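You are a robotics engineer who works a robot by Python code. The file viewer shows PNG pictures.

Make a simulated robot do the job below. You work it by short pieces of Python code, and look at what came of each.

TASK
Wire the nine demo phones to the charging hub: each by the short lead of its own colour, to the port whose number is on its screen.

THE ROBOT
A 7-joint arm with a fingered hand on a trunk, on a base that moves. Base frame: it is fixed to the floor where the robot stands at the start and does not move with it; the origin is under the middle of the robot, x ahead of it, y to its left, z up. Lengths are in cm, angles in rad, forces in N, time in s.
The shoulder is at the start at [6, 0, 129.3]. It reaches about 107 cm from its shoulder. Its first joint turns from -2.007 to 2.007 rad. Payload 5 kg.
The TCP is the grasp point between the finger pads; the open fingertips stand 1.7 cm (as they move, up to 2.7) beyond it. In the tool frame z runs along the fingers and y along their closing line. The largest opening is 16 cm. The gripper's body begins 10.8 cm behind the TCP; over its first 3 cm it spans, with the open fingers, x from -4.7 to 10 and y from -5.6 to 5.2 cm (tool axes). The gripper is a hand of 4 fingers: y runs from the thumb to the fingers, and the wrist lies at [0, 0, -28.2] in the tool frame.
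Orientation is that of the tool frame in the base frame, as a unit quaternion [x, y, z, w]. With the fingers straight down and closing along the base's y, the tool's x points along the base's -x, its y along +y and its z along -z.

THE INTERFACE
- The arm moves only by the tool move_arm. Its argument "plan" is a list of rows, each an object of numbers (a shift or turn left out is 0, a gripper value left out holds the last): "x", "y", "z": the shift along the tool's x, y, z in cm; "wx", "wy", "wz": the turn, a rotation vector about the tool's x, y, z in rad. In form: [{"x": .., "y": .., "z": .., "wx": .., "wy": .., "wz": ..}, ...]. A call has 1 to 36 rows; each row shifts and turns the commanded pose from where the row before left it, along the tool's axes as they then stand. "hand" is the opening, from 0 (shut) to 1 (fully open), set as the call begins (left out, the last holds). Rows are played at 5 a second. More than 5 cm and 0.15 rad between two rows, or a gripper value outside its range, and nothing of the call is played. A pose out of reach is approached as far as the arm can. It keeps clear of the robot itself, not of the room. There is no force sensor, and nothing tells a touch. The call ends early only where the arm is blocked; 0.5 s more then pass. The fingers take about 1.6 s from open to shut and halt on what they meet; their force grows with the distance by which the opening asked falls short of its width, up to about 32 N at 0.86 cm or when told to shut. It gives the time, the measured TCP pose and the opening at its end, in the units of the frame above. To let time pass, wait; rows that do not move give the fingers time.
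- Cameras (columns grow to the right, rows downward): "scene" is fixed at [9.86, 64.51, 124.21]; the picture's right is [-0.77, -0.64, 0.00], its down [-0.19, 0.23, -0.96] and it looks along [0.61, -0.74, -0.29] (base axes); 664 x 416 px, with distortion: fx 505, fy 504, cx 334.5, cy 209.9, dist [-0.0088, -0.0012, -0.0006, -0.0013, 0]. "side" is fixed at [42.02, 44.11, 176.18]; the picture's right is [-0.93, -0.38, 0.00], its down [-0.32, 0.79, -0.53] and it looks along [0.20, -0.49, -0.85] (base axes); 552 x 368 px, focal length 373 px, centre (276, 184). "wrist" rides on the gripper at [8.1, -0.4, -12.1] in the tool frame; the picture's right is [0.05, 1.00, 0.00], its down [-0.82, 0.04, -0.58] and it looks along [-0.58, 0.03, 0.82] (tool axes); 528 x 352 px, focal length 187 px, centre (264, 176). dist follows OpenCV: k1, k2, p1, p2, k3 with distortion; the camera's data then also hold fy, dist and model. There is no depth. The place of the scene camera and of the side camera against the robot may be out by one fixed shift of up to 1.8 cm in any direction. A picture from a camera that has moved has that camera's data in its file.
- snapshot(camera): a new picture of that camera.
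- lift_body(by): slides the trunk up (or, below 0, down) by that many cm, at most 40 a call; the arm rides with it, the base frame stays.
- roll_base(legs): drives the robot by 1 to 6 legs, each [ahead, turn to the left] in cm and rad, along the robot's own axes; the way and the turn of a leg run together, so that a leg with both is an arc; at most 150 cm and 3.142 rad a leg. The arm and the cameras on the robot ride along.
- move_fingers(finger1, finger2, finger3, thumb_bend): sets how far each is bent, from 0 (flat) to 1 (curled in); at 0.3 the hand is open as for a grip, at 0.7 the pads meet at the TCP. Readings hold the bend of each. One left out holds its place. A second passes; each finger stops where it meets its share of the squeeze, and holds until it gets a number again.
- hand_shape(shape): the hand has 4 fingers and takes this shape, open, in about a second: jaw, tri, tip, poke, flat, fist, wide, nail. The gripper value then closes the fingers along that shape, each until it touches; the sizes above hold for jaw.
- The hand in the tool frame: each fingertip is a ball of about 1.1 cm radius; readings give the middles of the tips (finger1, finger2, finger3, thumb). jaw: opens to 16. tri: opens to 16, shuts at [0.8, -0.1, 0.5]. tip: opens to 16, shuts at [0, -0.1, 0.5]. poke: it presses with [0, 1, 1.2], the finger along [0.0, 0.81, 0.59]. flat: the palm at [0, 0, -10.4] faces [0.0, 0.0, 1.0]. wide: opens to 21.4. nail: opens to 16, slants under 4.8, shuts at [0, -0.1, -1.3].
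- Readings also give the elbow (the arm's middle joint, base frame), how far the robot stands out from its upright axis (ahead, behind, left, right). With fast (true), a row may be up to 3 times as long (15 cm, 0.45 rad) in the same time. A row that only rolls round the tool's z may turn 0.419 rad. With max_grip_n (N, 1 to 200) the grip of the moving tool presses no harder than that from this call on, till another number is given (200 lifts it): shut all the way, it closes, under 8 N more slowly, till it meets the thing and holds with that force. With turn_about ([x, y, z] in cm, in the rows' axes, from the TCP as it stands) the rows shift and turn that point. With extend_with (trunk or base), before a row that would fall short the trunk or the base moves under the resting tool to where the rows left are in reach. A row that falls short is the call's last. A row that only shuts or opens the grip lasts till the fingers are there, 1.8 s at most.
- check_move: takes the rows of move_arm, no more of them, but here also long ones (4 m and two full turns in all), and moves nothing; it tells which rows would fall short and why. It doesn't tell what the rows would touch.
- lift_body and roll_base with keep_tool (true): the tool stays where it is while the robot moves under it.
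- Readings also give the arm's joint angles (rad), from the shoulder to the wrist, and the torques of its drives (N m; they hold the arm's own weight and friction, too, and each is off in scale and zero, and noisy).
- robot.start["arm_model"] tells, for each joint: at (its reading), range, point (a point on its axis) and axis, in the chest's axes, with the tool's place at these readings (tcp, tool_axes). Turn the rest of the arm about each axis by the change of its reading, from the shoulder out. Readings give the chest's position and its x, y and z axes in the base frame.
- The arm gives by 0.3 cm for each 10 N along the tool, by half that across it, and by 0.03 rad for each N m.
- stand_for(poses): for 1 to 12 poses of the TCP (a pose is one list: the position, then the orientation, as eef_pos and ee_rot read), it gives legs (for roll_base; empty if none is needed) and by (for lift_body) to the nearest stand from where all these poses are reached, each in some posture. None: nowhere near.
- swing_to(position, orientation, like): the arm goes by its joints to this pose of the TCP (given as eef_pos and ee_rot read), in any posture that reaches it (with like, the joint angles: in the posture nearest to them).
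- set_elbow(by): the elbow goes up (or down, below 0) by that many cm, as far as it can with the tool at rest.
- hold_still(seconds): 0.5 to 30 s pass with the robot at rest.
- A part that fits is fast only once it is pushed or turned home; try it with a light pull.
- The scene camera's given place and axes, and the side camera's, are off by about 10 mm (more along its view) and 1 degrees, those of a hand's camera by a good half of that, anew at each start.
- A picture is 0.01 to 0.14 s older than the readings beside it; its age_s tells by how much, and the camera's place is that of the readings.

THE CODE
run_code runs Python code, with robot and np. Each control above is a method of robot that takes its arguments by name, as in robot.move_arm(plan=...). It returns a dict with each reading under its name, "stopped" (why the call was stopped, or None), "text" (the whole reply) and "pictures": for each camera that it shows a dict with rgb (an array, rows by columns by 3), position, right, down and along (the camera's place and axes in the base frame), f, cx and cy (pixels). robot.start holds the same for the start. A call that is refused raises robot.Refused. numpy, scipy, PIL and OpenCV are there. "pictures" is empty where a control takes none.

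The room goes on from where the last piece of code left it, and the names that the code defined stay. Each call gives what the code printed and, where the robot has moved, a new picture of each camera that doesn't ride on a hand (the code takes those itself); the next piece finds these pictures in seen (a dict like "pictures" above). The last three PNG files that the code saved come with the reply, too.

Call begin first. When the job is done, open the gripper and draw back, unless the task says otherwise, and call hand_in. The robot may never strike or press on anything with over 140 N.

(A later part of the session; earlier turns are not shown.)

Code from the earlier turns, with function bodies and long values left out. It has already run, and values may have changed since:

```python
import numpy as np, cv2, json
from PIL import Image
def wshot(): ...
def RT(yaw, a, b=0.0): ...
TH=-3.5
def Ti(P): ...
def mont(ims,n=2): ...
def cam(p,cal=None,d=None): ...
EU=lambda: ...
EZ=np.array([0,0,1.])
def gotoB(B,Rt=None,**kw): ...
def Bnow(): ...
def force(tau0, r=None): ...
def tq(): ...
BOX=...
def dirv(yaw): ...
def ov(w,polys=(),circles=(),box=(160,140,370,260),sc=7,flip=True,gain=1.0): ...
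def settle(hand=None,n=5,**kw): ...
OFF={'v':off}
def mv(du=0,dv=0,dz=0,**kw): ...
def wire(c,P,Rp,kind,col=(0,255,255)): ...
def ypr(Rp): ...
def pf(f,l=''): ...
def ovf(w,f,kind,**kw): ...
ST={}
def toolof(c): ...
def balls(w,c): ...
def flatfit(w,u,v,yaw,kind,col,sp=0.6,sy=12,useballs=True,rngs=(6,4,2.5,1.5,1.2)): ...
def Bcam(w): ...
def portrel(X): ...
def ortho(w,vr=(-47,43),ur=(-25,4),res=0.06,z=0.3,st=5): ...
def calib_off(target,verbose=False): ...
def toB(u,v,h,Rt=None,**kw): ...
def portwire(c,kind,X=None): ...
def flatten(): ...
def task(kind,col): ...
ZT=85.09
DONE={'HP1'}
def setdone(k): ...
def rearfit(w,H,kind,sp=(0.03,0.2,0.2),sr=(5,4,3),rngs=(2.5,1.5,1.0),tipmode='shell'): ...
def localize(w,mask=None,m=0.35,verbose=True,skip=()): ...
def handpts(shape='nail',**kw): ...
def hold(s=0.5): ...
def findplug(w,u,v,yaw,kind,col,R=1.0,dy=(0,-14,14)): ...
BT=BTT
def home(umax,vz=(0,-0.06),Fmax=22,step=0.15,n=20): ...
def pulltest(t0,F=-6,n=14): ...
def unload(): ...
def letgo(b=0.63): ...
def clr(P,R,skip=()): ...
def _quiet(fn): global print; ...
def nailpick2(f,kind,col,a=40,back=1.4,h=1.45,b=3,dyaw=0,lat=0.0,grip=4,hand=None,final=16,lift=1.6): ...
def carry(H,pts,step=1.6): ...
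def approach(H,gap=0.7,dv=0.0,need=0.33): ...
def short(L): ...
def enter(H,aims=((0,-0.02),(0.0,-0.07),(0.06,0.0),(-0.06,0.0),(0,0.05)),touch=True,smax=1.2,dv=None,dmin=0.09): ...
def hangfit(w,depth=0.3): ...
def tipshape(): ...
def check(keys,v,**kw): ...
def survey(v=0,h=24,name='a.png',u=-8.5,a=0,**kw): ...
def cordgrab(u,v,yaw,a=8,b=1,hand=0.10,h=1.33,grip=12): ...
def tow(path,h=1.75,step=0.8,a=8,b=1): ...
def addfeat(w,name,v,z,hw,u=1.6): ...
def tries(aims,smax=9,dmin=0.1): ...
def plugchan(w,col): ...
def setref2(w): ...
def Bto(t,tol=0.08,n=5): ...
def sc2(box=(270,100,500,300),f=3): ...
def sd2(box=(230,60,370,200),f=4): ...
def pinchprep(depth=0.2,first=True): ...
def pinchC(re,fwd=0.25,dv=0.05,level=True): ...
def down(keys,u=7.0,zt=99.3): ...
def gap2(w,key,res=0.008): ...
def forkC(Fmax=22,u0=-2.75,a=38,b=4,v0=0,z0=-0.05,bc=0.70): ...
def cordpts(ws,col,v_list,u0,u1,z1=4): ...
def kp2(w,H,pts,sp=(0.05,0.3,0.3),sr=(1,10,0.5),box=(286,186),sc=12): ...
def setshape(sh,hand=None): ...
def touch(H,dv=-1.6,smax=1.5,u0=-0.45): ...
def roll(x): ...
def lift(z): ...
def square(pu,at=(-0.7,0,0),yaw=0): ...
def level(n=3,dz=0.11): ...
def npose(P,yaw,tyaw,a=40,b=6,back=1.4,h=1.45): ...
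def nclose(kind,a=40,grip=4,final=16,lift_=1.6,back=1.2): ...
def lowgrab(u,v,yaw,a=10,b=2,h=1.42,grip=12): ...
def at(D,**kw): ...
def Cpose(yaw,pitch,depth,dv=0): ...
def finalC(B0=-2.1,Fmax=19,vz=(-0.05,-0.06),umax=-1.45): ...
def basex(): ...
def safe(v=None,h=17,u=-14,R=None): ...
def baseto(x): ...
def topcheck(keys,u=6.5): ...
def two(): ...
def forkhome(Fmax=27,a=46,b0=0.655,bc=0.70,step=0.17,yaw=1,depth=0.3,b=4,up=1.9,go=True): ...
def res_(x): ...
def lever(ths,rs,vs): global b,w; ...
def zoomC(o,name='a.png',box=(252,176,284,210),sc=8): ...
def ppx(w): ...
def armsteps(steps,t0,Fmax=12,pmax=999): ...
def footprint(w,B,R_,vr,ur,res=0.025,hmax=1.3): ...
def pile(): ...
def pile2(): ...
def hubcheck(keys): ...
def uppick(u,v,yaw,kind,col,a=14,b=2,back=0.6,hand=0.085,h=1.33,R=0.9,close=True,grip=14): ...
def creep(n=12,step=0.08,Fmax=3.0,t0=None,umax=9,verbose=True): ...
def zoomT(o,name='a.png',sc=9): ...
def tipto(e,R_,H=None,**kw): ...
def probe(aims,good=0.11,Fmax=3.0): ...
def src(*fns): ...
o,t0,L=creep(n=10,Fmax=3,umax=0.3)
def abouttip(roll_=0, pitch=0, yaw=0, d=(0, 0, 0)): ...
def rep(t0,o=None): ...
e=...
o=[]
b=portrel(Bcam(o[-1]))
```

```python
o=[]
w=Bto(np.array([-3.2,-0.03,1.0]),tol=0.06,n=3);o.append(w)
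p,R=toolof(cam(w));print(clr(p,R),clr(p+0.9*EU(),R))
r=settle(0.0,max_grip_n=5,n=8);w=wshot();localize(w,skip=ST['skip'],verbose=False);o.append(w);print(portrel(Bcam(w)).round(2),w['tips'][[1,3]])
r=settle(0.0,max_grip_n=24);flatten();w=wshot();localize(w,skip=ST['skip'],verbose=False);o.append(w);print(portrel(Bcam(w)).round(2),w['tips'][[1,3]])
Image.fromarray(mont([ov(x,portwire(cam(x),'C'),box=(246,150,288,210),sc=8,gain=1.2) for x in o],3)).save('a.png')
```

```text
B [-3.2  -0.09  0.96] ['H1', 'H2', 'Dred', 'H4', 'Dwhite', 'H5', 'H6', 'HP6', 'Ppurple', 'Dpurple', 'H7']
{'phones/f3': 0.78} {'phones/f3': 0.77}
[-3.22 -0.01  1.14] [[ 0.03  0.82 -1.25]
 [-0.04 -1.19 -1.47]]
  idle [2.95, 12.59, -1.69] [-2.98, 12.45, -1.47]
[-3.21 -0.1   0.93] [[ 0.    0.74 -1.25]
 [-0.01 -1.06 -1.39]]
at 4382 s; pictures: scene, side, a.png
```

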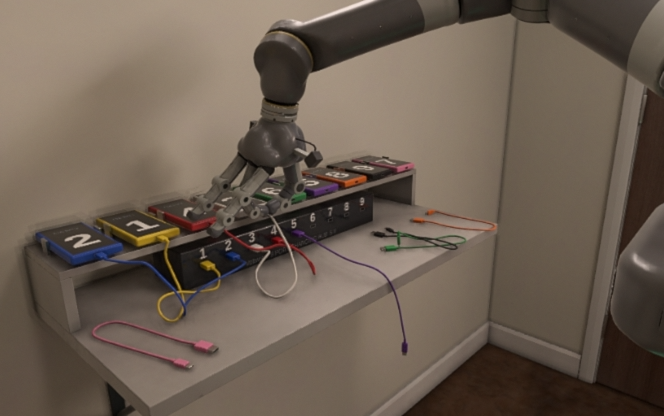

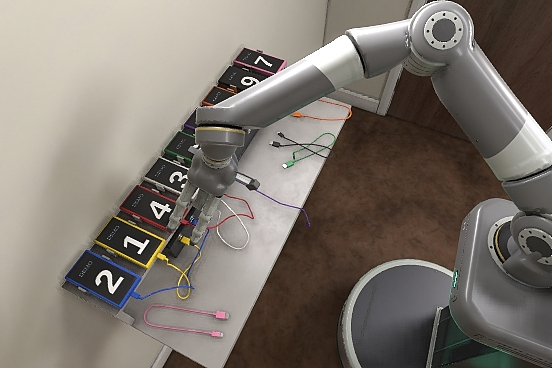

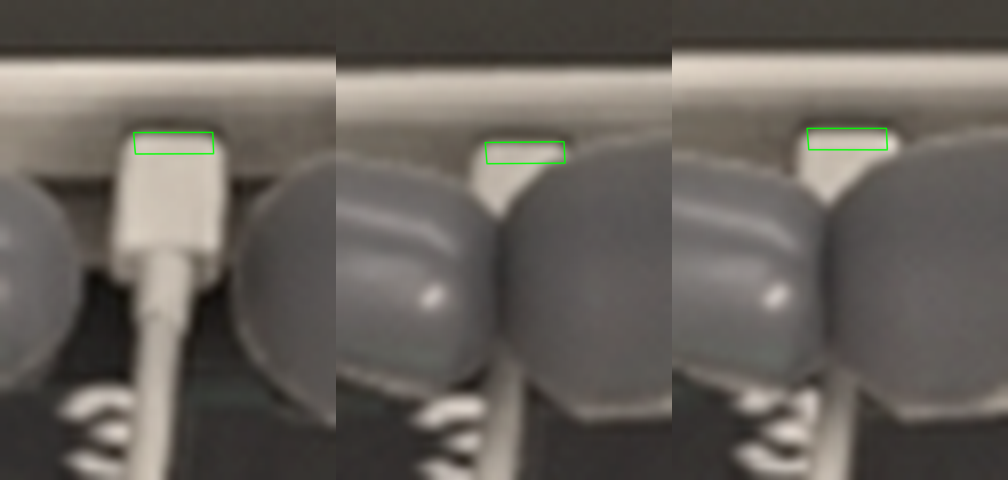

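```python
settle(0.10,max_grip_n=32);flatten()
print({k:np.round(v,1) for k,v in BOX.items()})
print([ (l[0],np.round(l[1],1),l[2]) for l in handpts(shape='nail')])
for a,b in((12.5,5),(20,4.5),(30,3.5),(5,6)):
    R_=RT(TH,a,b);print(a,b,clr(ST['port']-1.4*EU()-R_.apply(BT),R_))
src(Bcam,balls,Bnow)
```

```text
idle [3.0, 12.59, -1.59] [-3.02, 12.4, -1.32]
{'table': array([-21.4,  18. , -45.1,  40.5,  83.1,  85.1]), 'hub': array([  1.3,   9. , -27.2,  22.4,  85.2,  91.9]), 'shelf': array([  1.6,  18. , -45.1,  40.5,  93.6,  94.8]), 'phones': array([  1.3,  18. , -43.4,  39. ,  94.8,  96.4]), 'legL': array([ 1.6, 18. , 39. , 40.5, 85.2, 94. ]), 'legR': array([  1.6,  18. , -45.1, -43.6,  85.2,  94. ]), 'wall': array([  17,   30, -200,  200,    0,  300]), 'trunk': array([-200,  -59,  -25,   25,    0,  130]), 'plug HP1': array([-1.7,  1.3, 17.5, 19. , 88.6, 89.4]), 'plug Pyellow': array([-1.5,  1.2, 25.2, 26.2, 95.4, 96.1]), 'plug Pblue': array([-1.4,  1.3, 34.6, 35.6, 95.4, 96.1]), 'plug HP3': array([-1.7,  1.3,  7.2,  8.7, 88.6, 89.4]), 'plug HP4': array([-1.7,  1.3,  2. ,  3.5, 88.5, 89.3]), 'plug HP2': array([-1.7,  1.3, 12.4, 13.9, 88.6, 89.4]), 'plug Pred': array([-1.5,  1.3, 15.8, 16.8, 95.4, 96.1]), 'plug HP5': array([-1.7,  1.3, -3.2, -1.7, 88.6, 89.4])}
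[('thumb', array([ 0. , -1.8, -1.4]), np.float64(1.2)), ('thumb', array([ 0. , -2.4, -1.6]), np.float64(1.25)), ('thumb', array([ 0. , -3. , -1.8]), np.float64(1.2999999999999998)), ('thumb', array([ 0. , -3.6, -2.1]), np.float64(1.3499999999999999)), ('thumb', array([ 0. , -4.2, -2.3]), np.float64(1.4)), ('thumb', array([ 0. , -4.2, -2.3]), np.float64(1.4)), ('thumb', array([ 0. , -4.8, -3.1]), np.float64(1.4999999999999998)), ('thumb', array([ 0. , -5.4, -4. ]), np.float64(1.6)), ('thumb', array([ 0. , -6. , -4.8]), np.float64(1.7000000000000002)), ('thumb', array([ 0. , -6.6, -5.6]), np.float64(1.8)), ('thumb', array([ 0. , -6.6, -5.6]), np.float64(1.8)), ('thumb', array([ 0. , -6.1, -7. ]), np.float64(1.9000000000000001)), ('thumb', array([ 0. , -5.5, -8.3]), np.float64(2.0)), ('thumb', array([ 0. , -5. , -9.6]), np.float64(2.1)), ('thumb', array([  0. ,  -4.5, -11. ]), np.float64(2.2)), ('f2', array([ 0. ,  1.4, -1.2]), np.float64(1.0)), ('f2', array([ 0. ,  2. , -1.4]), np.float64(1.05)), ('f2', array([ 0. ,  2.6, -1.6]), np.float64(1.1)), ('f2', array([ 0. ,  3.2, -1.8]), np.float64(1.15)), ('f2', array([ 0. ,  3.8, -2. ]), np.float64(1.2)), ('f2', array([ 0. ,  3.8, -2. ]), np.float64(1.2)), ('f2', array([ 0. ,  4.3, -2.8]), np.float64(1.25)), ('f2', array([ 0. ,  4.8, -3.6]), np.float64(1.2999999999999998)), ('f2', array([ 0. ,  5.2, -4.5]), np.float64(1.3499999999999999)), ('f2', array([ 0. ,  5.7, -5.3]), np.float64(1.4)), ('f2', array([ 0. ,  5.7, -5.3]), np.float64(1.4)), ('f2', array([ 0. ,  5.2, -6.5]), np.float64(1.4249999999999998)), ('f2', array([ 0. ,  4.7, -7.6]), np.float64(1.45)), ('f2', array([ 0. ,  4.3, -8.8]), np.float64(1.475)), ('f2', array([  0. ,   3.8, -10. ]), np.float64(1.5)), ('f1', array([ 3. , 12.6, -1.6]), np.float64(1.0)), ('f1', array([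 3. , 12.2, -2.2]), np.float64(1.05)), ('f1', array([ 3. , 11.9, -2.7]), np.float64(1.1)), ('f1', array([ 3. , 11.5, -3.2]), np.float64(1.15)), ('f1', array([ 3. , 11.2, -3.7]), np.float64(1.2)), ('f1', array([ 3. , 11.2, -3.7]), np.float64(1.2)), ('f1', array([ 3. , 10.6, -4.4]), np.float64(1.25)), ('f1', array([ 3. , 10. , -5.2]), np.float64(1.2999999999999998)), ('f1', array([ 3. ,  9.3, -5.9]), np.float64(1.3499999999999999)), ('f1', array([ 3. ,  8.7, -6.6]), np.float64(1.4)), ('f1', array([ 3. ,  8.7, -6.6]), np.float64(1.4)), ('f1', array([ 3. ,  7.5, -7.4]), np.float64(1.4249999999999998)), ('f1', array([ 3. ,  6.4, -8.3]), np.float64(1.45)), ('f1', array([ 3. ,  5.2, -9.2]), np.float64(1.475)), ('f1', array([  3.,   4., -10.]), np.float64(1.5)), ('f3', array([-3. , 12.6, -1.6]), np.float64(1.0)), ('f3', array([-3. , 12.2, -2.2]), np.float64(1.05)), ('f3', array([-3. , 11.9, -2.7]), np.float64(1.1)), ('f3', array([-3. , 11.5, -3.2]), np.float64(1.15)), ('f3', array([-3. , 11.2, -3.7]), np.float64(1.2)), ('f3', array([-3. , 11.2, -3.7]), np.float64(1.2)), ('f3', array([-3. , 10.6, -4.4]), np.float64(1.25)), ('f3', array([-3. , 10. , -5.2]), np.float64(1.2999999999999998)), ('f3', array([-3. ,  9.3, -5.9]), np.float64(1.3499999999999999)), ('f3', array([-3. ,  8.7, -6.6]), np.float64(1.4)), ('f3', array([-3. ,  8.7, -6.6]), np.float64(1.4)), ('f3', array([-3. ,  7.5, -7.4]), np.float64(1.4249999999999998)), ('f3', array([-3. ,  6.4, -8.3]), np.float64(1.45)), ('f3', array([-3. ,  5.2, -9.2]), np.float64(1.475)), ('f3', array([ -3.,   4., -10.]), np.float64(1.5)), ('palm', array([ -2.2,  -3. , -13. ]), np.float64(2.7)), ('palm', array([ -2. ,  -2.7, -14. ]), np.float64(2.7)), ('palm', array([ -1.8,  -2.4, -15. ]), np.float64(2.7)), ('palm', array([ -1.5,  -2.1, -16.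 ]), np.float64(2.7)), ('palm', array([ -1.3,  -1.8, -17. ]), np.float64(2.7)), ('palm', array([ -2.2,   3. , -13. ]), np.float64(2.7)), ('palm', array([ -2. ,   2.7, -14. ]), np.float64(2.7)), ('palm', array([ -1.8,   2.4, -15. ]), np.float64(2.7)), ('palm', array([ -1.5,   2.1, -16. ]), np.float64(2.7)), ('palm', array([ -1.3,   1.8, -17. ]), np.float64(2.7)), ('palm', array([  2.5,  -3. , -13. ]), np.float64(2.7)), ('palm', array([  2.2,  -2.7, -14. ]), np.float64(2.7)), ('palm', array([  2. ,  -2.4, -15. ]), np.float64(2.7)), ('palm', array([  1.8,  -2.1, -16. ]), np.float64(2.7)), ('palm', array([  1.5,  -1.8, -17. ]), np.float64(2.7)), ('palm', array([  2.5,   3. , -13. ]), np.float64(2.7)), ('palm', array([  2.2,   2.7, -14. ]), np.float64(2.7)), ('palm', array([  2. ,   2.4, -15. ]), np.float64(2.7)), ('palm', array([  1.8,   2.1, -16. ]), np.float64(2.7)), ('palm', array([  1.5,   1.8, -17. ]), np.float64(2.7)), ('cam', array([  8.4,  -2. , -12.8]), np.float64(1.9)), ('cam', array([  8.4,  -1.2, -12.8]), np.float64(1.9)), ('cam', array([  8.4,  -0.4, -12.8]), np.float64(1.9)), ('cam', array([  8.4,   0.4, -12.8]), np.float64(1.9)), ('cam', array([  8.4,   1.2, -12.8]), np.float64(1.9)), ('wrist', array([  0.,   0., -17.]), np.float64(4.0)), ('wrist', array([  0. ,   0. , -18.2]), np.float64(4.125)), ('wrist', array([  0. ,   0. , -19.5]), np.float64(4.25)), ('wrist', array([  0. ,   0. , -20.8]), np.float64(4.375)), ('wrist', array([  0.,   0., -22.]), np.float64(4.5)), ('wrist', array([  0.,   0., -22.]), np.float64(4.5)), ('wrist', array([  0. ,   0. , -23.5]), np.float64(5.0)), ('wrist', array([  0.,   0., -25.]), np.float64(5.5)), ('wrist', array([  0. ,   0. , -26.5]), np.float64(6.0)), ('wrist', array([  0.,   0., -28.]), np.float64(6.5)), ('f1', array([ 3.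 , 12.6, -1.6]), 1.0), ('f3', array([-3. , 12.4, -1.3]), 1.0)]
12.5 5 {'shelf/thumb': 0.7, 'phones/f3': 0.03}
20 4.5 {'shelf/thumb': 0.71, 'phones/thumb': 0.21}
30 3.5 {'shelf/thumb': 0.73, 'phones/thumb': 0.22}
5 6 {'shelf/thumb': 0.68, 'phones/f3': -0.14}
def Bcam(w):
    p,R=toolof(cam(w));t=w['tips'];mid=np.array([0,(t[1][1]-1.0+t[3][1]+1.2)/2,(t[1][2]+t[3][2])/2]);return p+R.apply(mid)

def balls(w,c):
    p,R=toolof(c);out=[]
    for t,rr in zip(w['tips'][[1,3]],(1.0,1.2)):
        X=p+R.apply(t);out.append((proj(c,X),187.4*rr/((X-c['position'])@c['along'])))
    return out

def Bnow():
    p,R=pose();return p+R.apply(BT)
at 4386 s; pictures: scene, side
```

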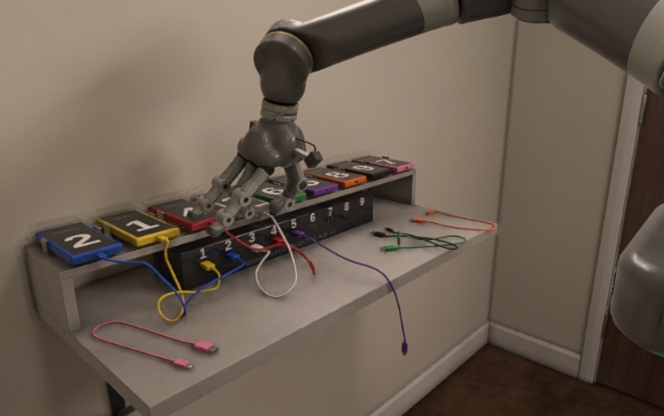

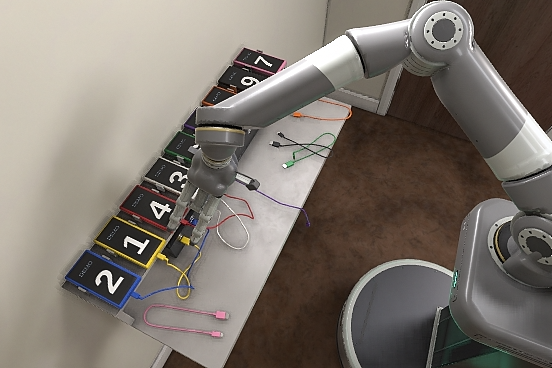

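```python
o=[]
R_=RT(TH,24,4.3)
gotoB(ST['port']-2.6*EU()+1.2*EZ-OFF['v'],R_,step=0.8,pad=1);calib_off(None)
w=Bto(np.array([-2.0,-0.02,0.8]),tol=0.1,n=2);o.append(w)
w=Bto(np.array([-1.92,-0.02,0.0]),tol=0.06,n=4);o.append(w)
r=settle(0.0,max_grip_n=5,n=8);w=wshot();localize(w,skip=ST['skip'],verbose=False);o.append(w);print(portrel(Bcam(w)).round(2),w['tips'][[1,3]])
r=settle(0.0,max_grip_n=32);flatten();w=wshot();localize(w,skip=ST['skip'],verbose=False);o.append(w);print(portrel(Bcam(w)).round(2),w['tips'][[1,3]])
Image.fromarray(mont([ov(x,portwire(cam(x),'C'),box=(246,145,288,205),sc=7,gain=1.2) for x in o],4)).save('a.png')
```

```text
B [-1.98  0.01  0.83] ['H1', 'H2', 'H4', 'Dwhite', 'H5', 'H6', 'HP6', 'Ppurple', 'Dpurple', 'H7', 'HP7']
  B [-1.93  0.   -0.  ] ['H1', 'H2', 'H4', 'Dwhite', 'H5', 'H6', 'HP6', 'Dpurple', 'H7', 'HP7']
[-1.91  0.07  0.06] [[ 0.    1.31 -1.23]
 [ 0.06 -1.64 -1.38]]
  idle [2.98, 12.67, -1.53] [-3.05, 12.65, -1.74]
[-1.91 -0.01 -0.03] [[ 0.02  1.2  -1.24]
 [ 0.06 -1.53 -1.53]]
at 4396 s; pictures: scene, side, a.png
```

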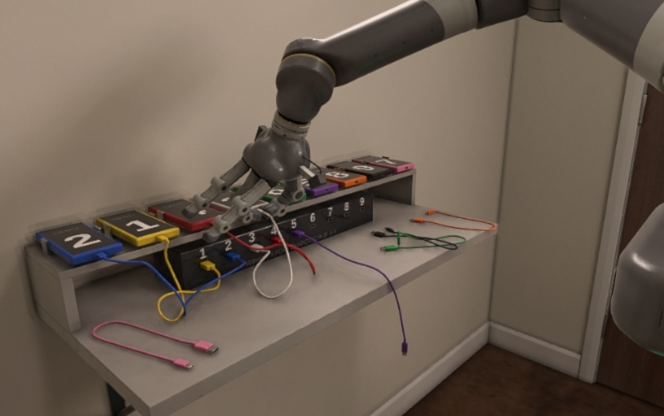

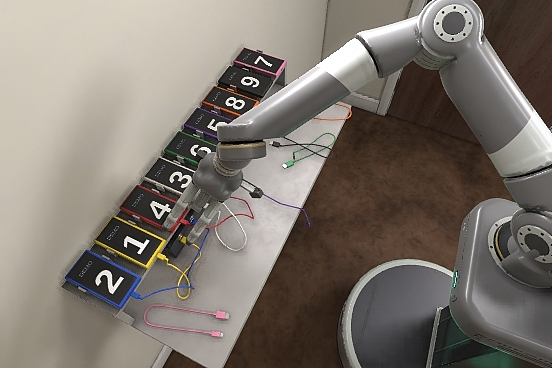

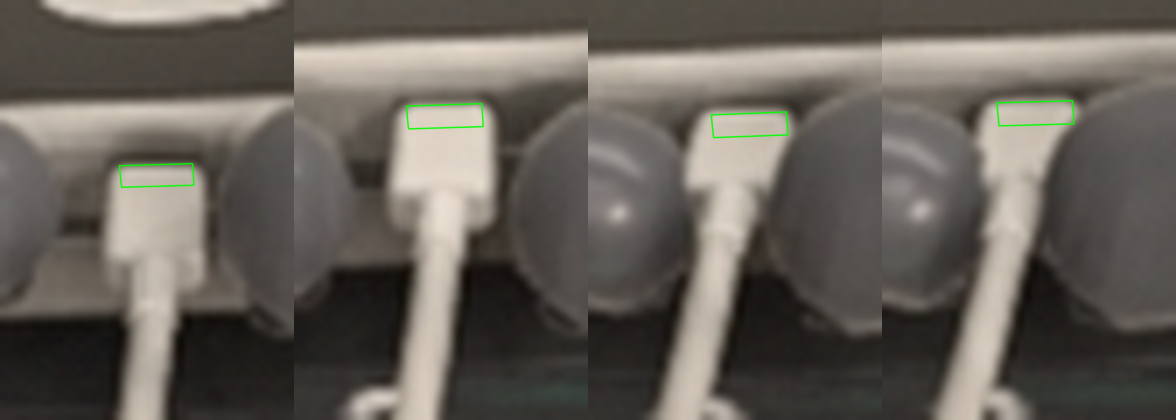

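```python
why,L=home(-1.3,vz=(-0.12,-0.03),Fmax=17,step=0.1,n=10)
```

```text
n [-1.91 -0.01 -0.02|2 -1 -1|2.73] [-1.88 -0.05 -0.04|2 -2 -0|2.73] [-1.86 -0.00 -0.10|7 -2 -1|2.60] [-1.83 -0.01 -0.08|9 -3 -0|2.60] [-1.83 -0.03 -0.02|6 -4 1|2.60] [-1.83 -0.04 -0.03|11 -3 -0|2.60] [-1.70 -0.09 -0.07|10 -3 -0|2.60] [-1.61 -0.09 -0.02|13 -3 1|2.60] [-1.58 -0.09 -0.00|15 -4 2|2.60] [-1.54 -0.09 0.02|13 -4 4|2.60]
at 4400 s; pictures: scene, side, a.png
```

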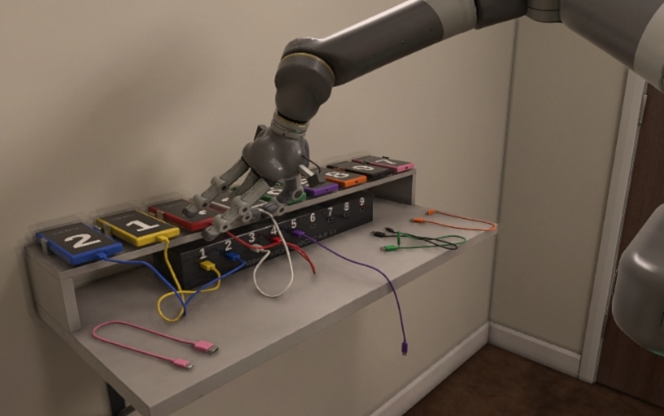

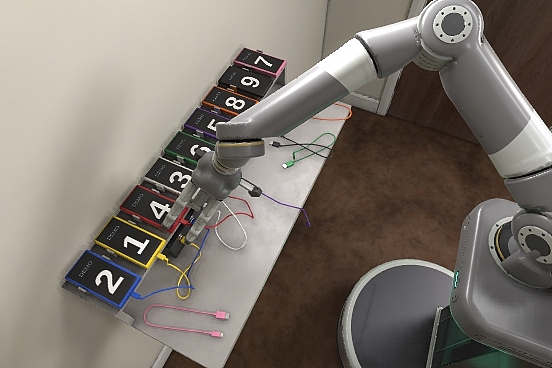

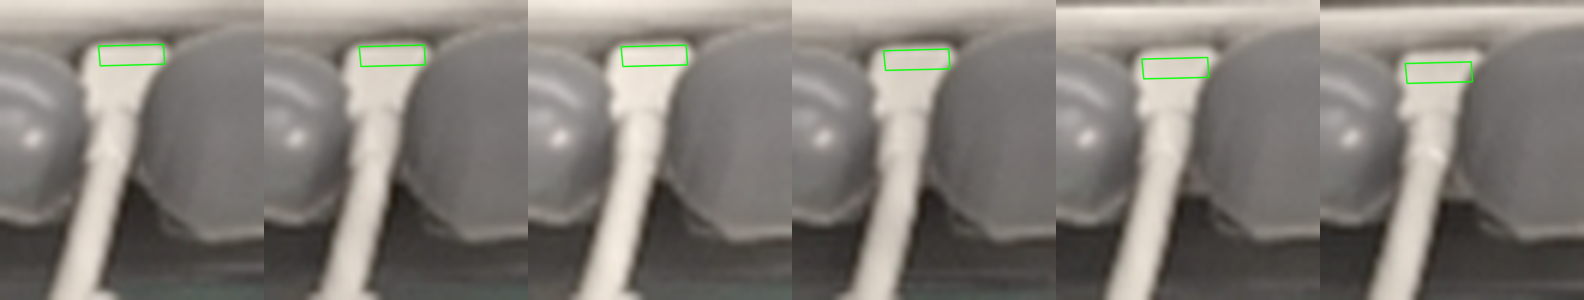

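```python
why,L=home(-1.3,vz=(-0.07,-0.03),Fmax=5,step=0.1,n=3)
mv(-0.5,0,0,check=False);unload();settle(0.10,max_grip_n=32);flatten();w=wshot();localize(w,skip=ST['skip'],verbose=False)
Image.fromarray(ov(w,portwire(cam(w),'C'),box=(246,145,288,205),sc=9,gain=1.1)).save('z2.png')
mv(-0.3,0,1.5,check=False,step=0.6);mv(-2,0,2,step=1.2)
topcheck(['Pwhite','Pred'])
```

```text
n [-1.55 -0.10 0.01|2 1 -2|2.60] [-1.50 -0.04 -0.02|3 1 -1|2.60] [-1.39 -0.05 -0.08|5 1 -3|2.60]
  idle [3.01, 12.54, -1.5] [-2.96, 12.6, -1.68]
Pwhite ['Dred', 'Dgreen']
Pred ['Dyellow', 'Dwhite']
at 4423 s; pictures: scene, side, a.png, z2.png, z1.png
```

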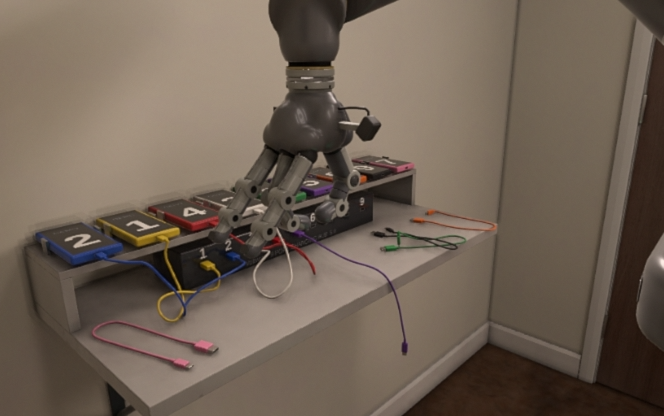

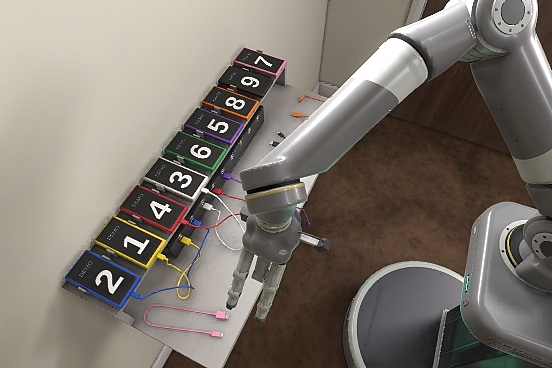

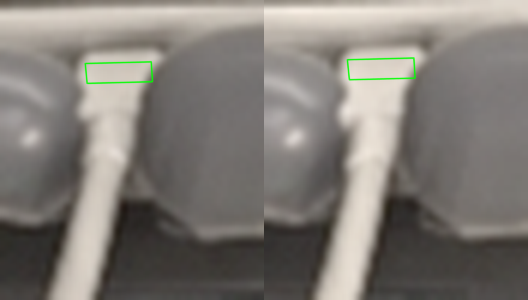

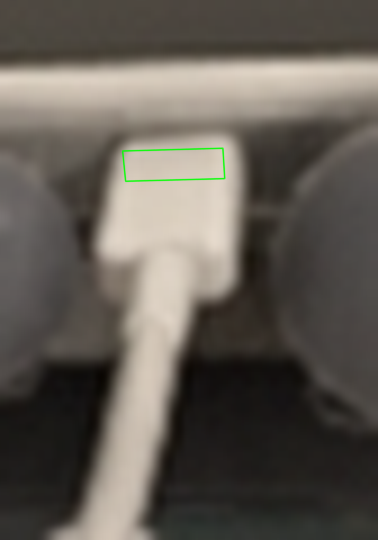

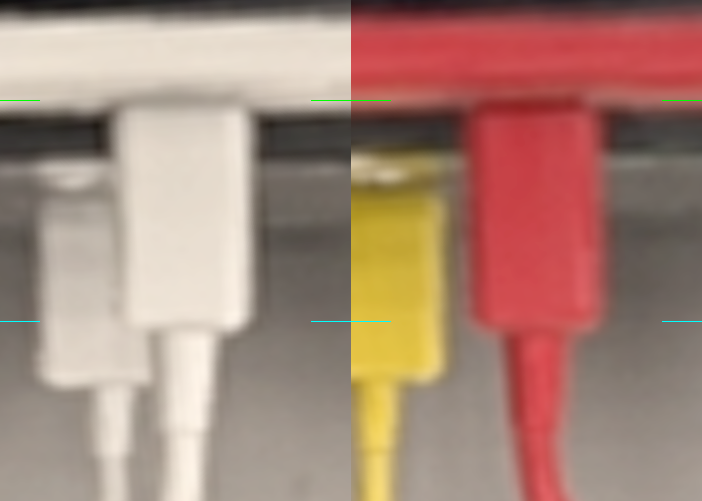

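```python
setdone('Pwhite'); print(DONE)
w=survey(v=-22,h=20,u=-6,vr=(-47,3),ur=(-25,3),res=0.04);ST['ws1']=w
Image.fromarray(sc2((300,160,520,300),5)).save('z1.png')
```

```text
{'Pyellow', 'HP1', 'HP5', 'Pwhite', 'HP4', 'HP2', 'Pblue', 'HP3', 'Pred'}
at 4426 s; pictures: scene, side, a.png, z1.png
```

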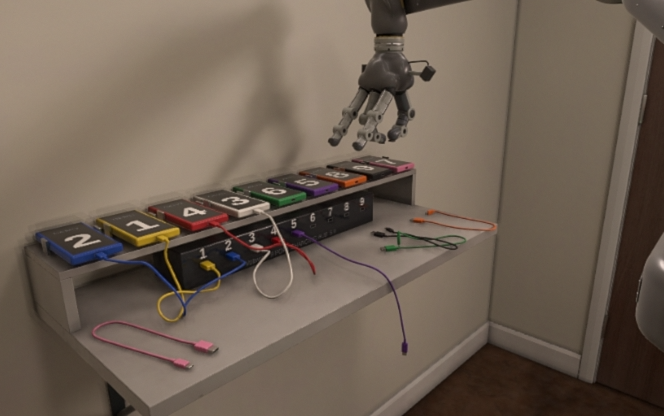

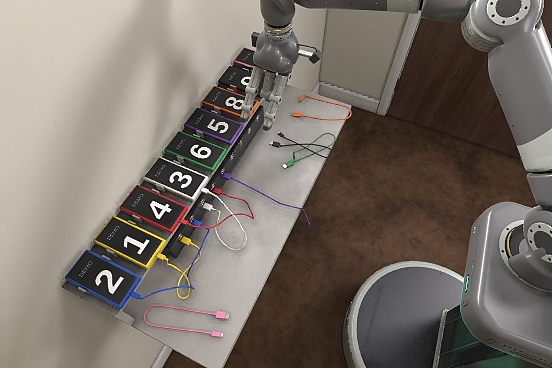

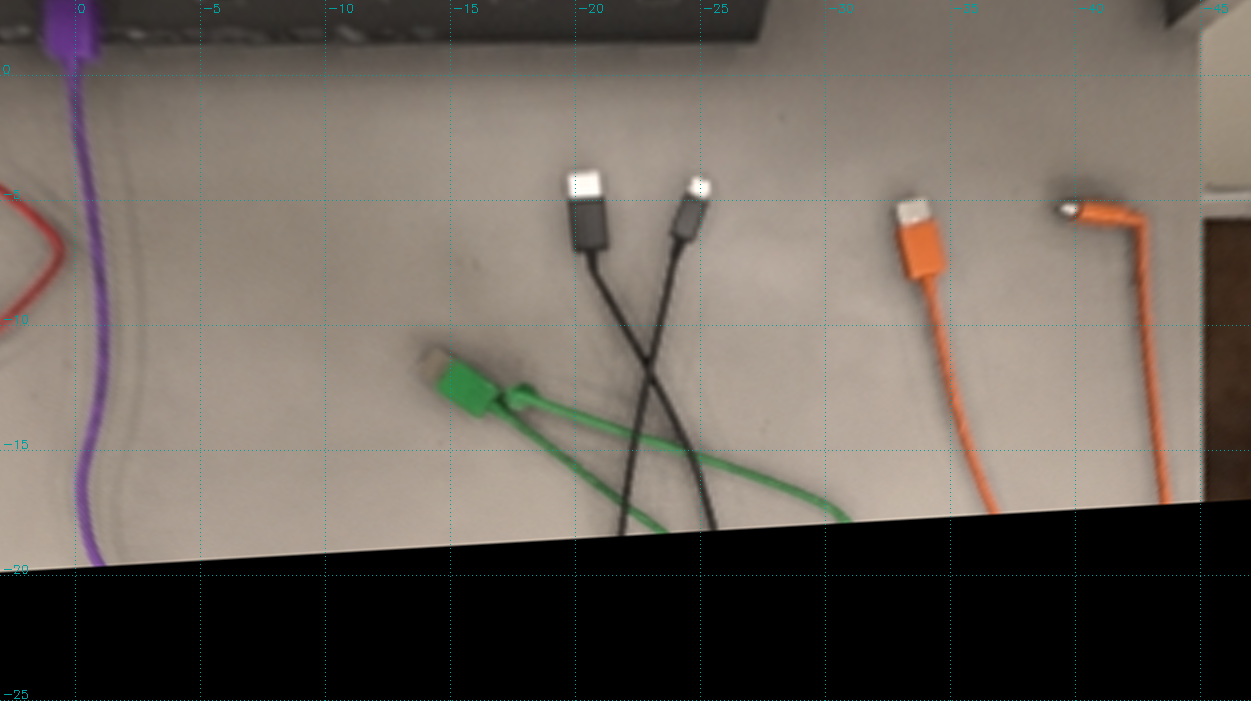

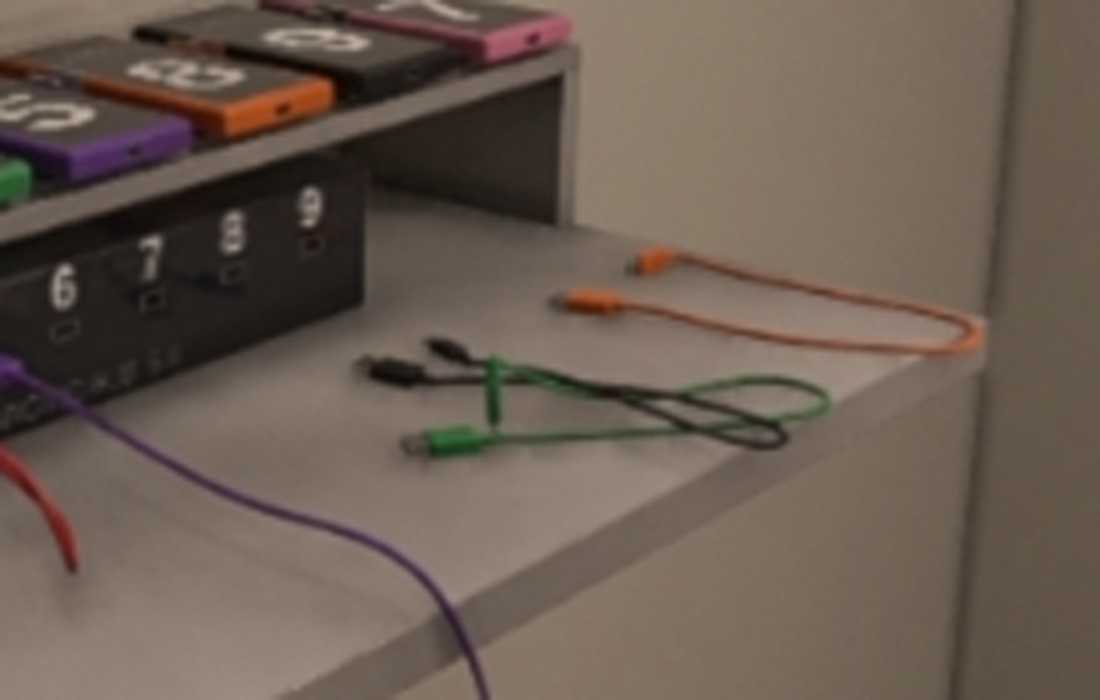

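```python
toB(-11,-22,9,RT(TH,0),step=2.5);hold();w=calib_off(None);w1=w
Image.fromarray(ortho(w,vr=(-35,-9),ur=(-24,-8),res=0.022,st=2)).save('a.png')
toB(-11,-19,7,RT(TH+50,22),step=2.5);hold();w=calib_off(None);w2=w
Image.fromarray(cv2.resize(w['rgb'][::-1,::-1][100:352,80:448],None,fx=3,fy=3,interpolation=cv2.INTER_CUBIC)).save('z1.png')
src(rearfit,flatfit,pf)
```

```text
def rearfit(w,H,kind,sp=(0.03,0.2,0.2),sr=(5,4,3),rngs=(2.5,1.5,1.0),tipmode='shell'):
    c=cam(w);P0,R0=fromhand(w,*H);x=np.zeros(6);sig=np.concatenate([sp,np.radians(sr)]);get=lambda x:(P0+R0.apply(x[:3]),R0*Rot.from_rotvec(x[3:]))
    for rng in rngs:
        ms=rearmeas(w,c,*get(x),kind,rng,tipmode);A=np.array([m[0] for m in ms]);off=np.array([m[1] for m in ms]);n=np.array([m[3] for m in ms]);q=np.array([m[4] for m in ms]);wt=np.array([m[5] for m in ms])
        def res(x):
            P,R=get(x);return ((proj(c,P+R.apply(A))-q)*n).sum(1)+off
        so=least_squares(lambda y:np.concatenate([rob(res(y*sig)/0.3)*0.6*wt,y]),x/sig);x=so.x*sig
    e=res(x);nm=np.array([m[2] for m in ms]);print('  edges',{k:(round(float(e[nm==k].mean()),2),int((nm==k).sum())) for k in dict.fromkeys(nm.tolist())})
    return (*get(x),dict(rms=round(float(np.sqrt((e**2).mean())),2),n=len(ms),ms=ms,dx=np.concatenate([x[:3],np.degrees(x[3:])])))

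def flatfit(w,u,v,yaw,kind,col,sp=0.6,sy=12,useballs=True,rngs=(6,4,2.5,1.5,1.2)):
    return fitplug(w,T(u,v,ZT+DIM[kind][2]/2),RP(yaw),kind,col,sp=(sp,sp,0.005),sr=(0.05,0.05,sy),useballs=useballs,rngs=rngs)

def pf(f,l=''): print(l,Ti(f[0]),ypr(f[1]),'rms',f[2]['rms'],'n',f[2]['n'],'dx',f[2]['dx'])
at 4432 s; pictures: scene, side, a.png, z1.png
```

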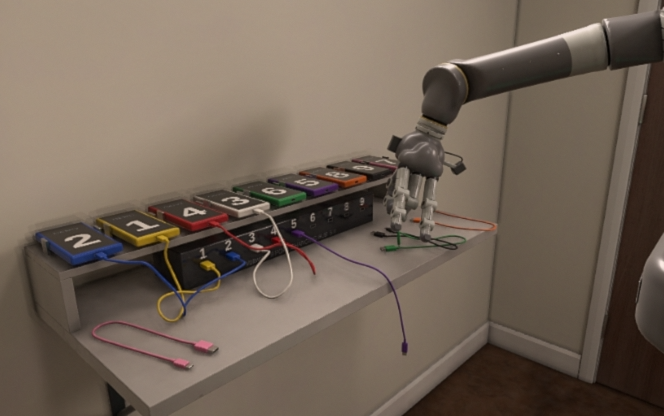

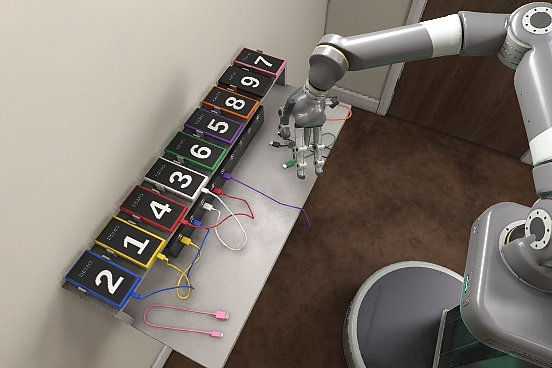

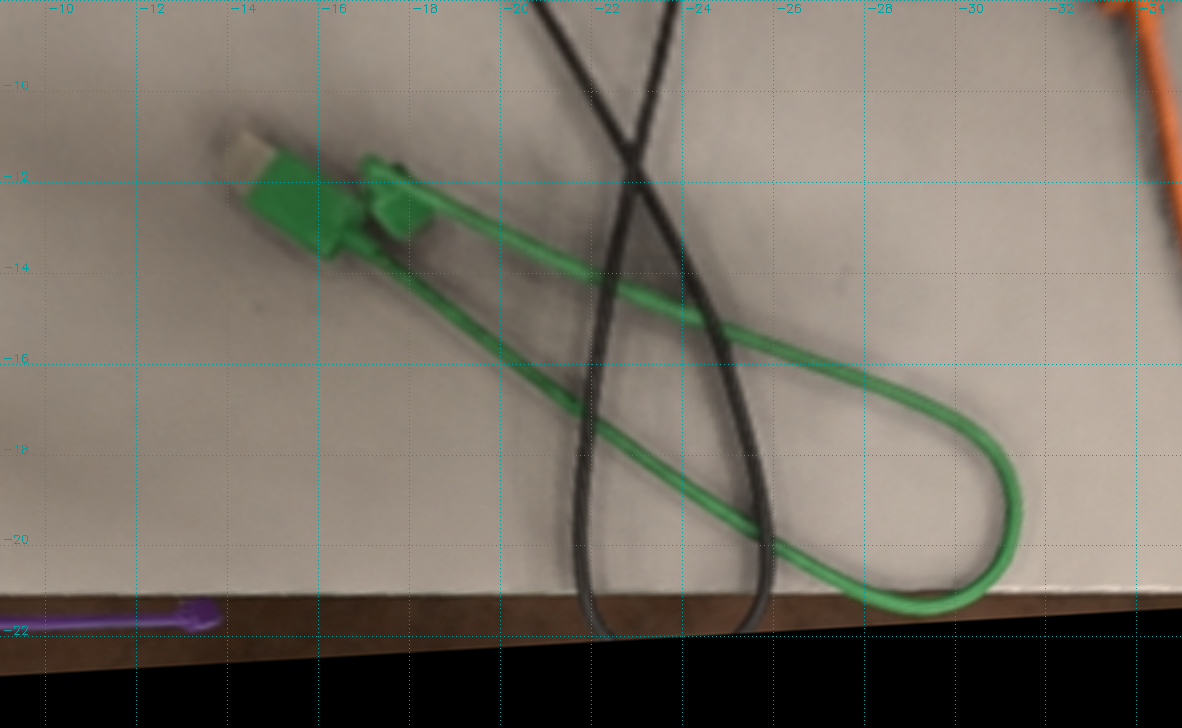

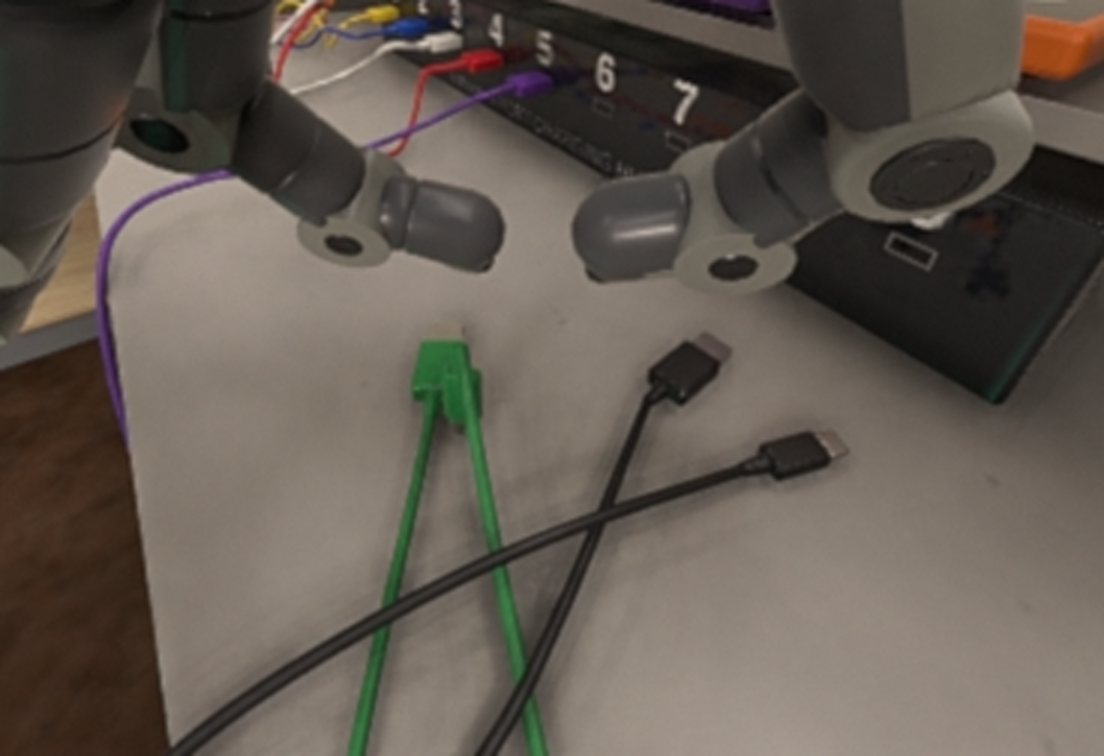

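```python
task('A','green')
toB(-11.5,-14.2,6.0,RT(TH+55,8),step=2);settle(0.10,max_grip_n=32);flatten();hold();w=calib_off(None)
f=findplug(w,-12.45,-15.7,55,'A','green',R=0.6);pf(f);fA=f
Image.fromarray(ovf(w,f,'A',gain=1.2,sc=8)).save('z1.png')
yaw=ypr(f[1])[0];R_=RT(TH+yaw,40,5);B=f[0]-1.4*dirv(yaw);B[2]=ZT+1.45
Image.fromarray(footprint(w1,B,R_,vr=(-30,-2),ur=(-27,-4),res=0.03,hmax=2)).save('a.png')
```

```text
idle [3.01, 12.42, -1.43] [-2.95, 12.57, -1.56]
 [-12.55 -15.74  85.47] [53.89  0.   -0.  ] rms 0.38 n 60 dx [-0.01 -0.    0.   -0.   -0.   -0.1 ]
at 4436 s; pictures: scene, side, z1.png, a.png
```

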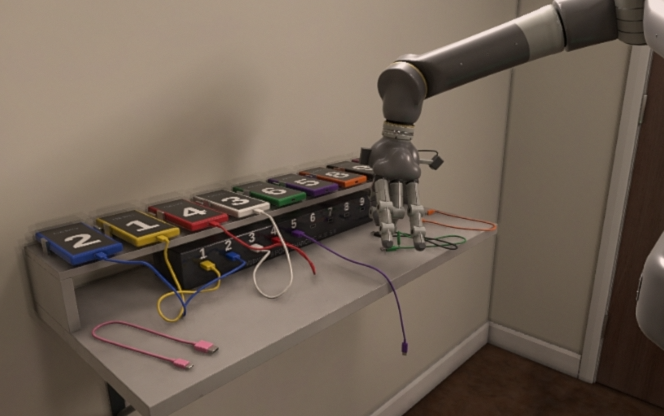

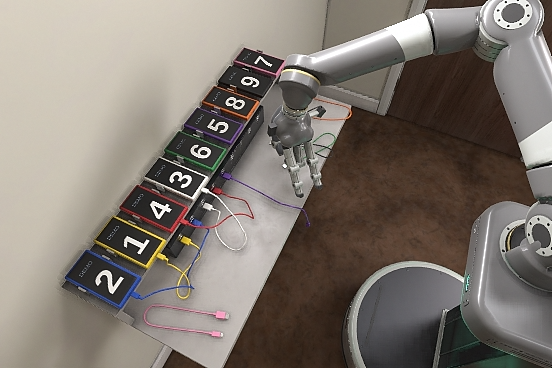

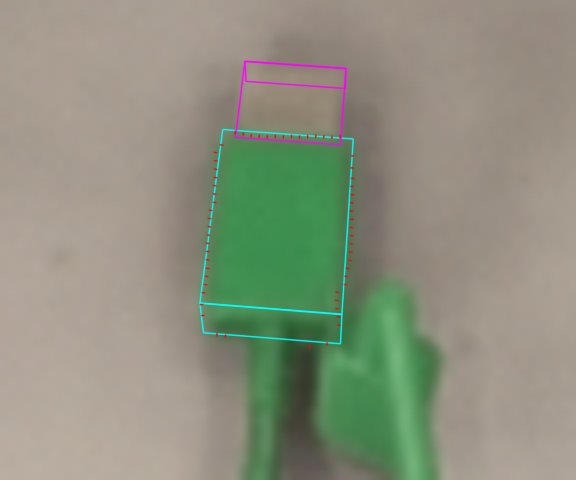

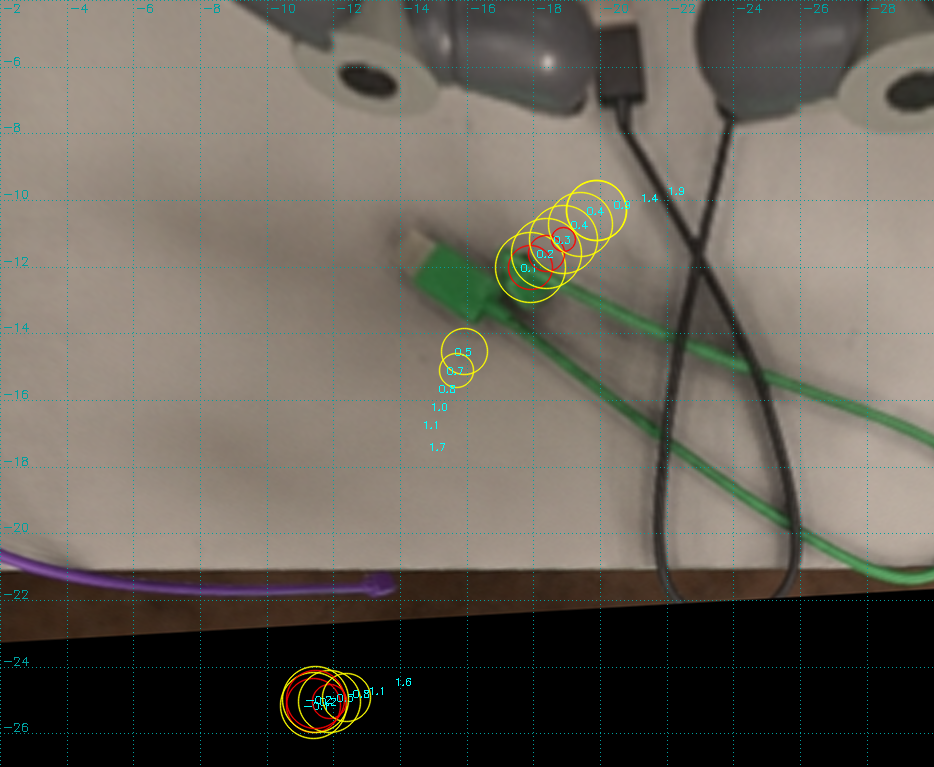

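```python
yaw=ypr(fA[1])[0];R_=RT(TH+yaw,40,4.5)
def Gp(al,h,f=None,lat=0):
    f=f or fA;y=ypr(f[1])[0];B=f[0]+al*dirv(y)+lat*dirv(y+90);B[2]=ZT+h;return B
o=[]
gotoB(Gp(0.9,5.5)-OFF['v'],R_,step=1.5,pad=1);hold();o.append(calib_off(None))
gotoB(Gp(0.9,2.3)-OFF['v'],R_,step=1.0,pad=1);hold();o.append(calib_off(None));t0=tq()
gotoB(Gp(-1.6,2.0)-OFF['v'],R_,step=0.4,pad=1,check=False);hold();o.append(calib_off(None));print(force(t0).round(1),Ti(Bcam(o[-1])).round(2),Ti(Gp(-1.6,2.0)).round(2))
Image.fromarray(mont([ov(x,wire(cam(x),fA[0],fA[1],'A'),box=(230,105,300,200),sc=6,gain=1.2) for x in o],3)).save('a.png')
```

```text
[ 0.  -0.2 -0.5] [-13.48 -17.17  87.23] [-13.5  -17.04  87.09]
at 4442 s; pictures: scene, side, a.png
```

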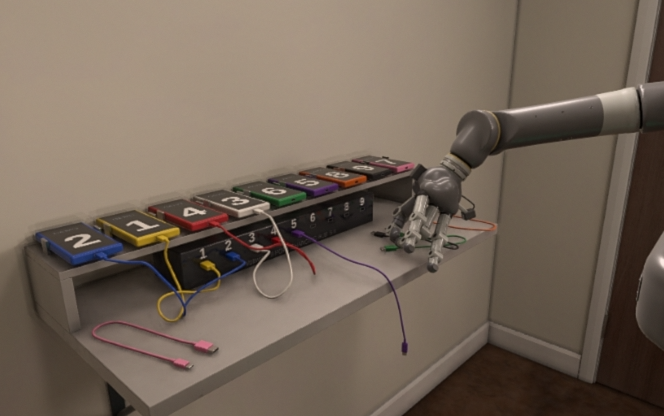

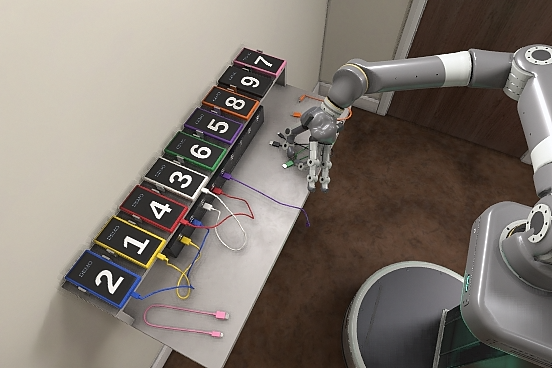

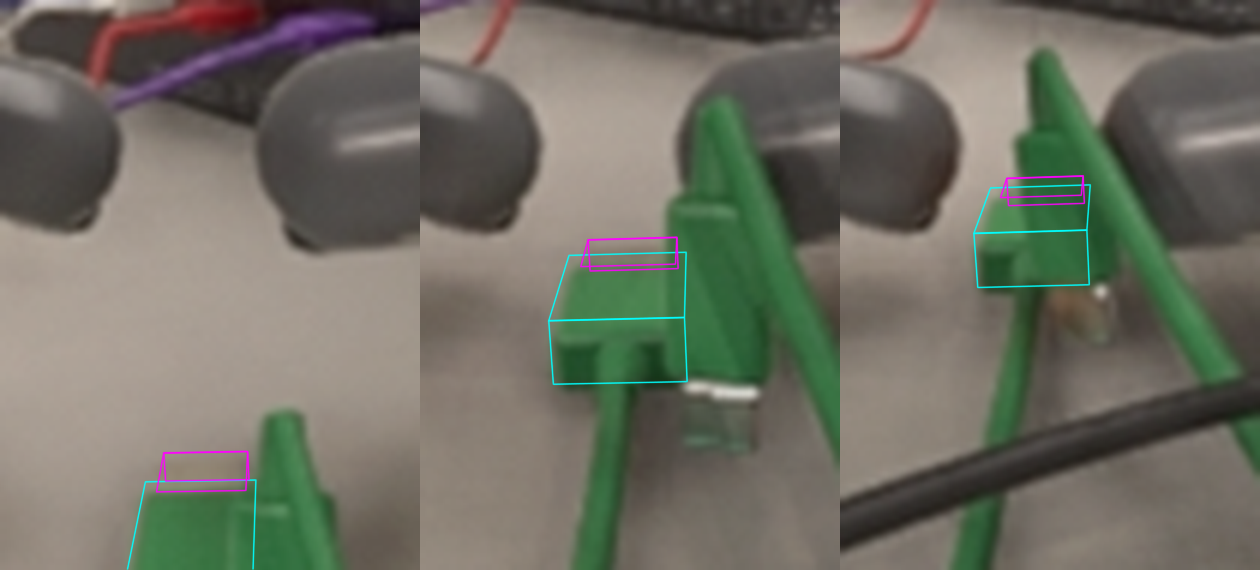

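```python
o=[]
gotoB(Gp(0.7,2.4)-OFF['v'],R_,step=0.6,pad=1,check=False);settle(0.0,max_grip_n=10);flatten()
gotoB(Gp(0.5,2.2,lat=-0.8)-OFF['v'],R_,step=0.6,pad=1,check=False);o.append(calib_off(None))
gotoB(Gp(-4.0,2.0,lat=-0.8)-OFF['v'],R_,step=0.4,pad=1,check=False);o.append(calib_off(None))
gotoB(Gp(-1.2,2.6)-OFF['v'],R_,step=0.6,pad=1,check=False);settle(0.10,max_grip_n=32);flatten();o.append(calib_off(None))
Image.fromarray(mont([ov(x,wire(cam(x),fA[0],fA[1],'A'),box=(230,85,300,200),sc=6,gain=1.2) for x in o],3)).save('a.png')
```

```text
idle [2.96, 12.35, -1.27] [-2.95, 12.51, -1.46]
  idle [2.99, 12.59, -1.67] [-2.96, 12.61, -1.56]
at 4458 s; pictures: scene, side, a.png
```

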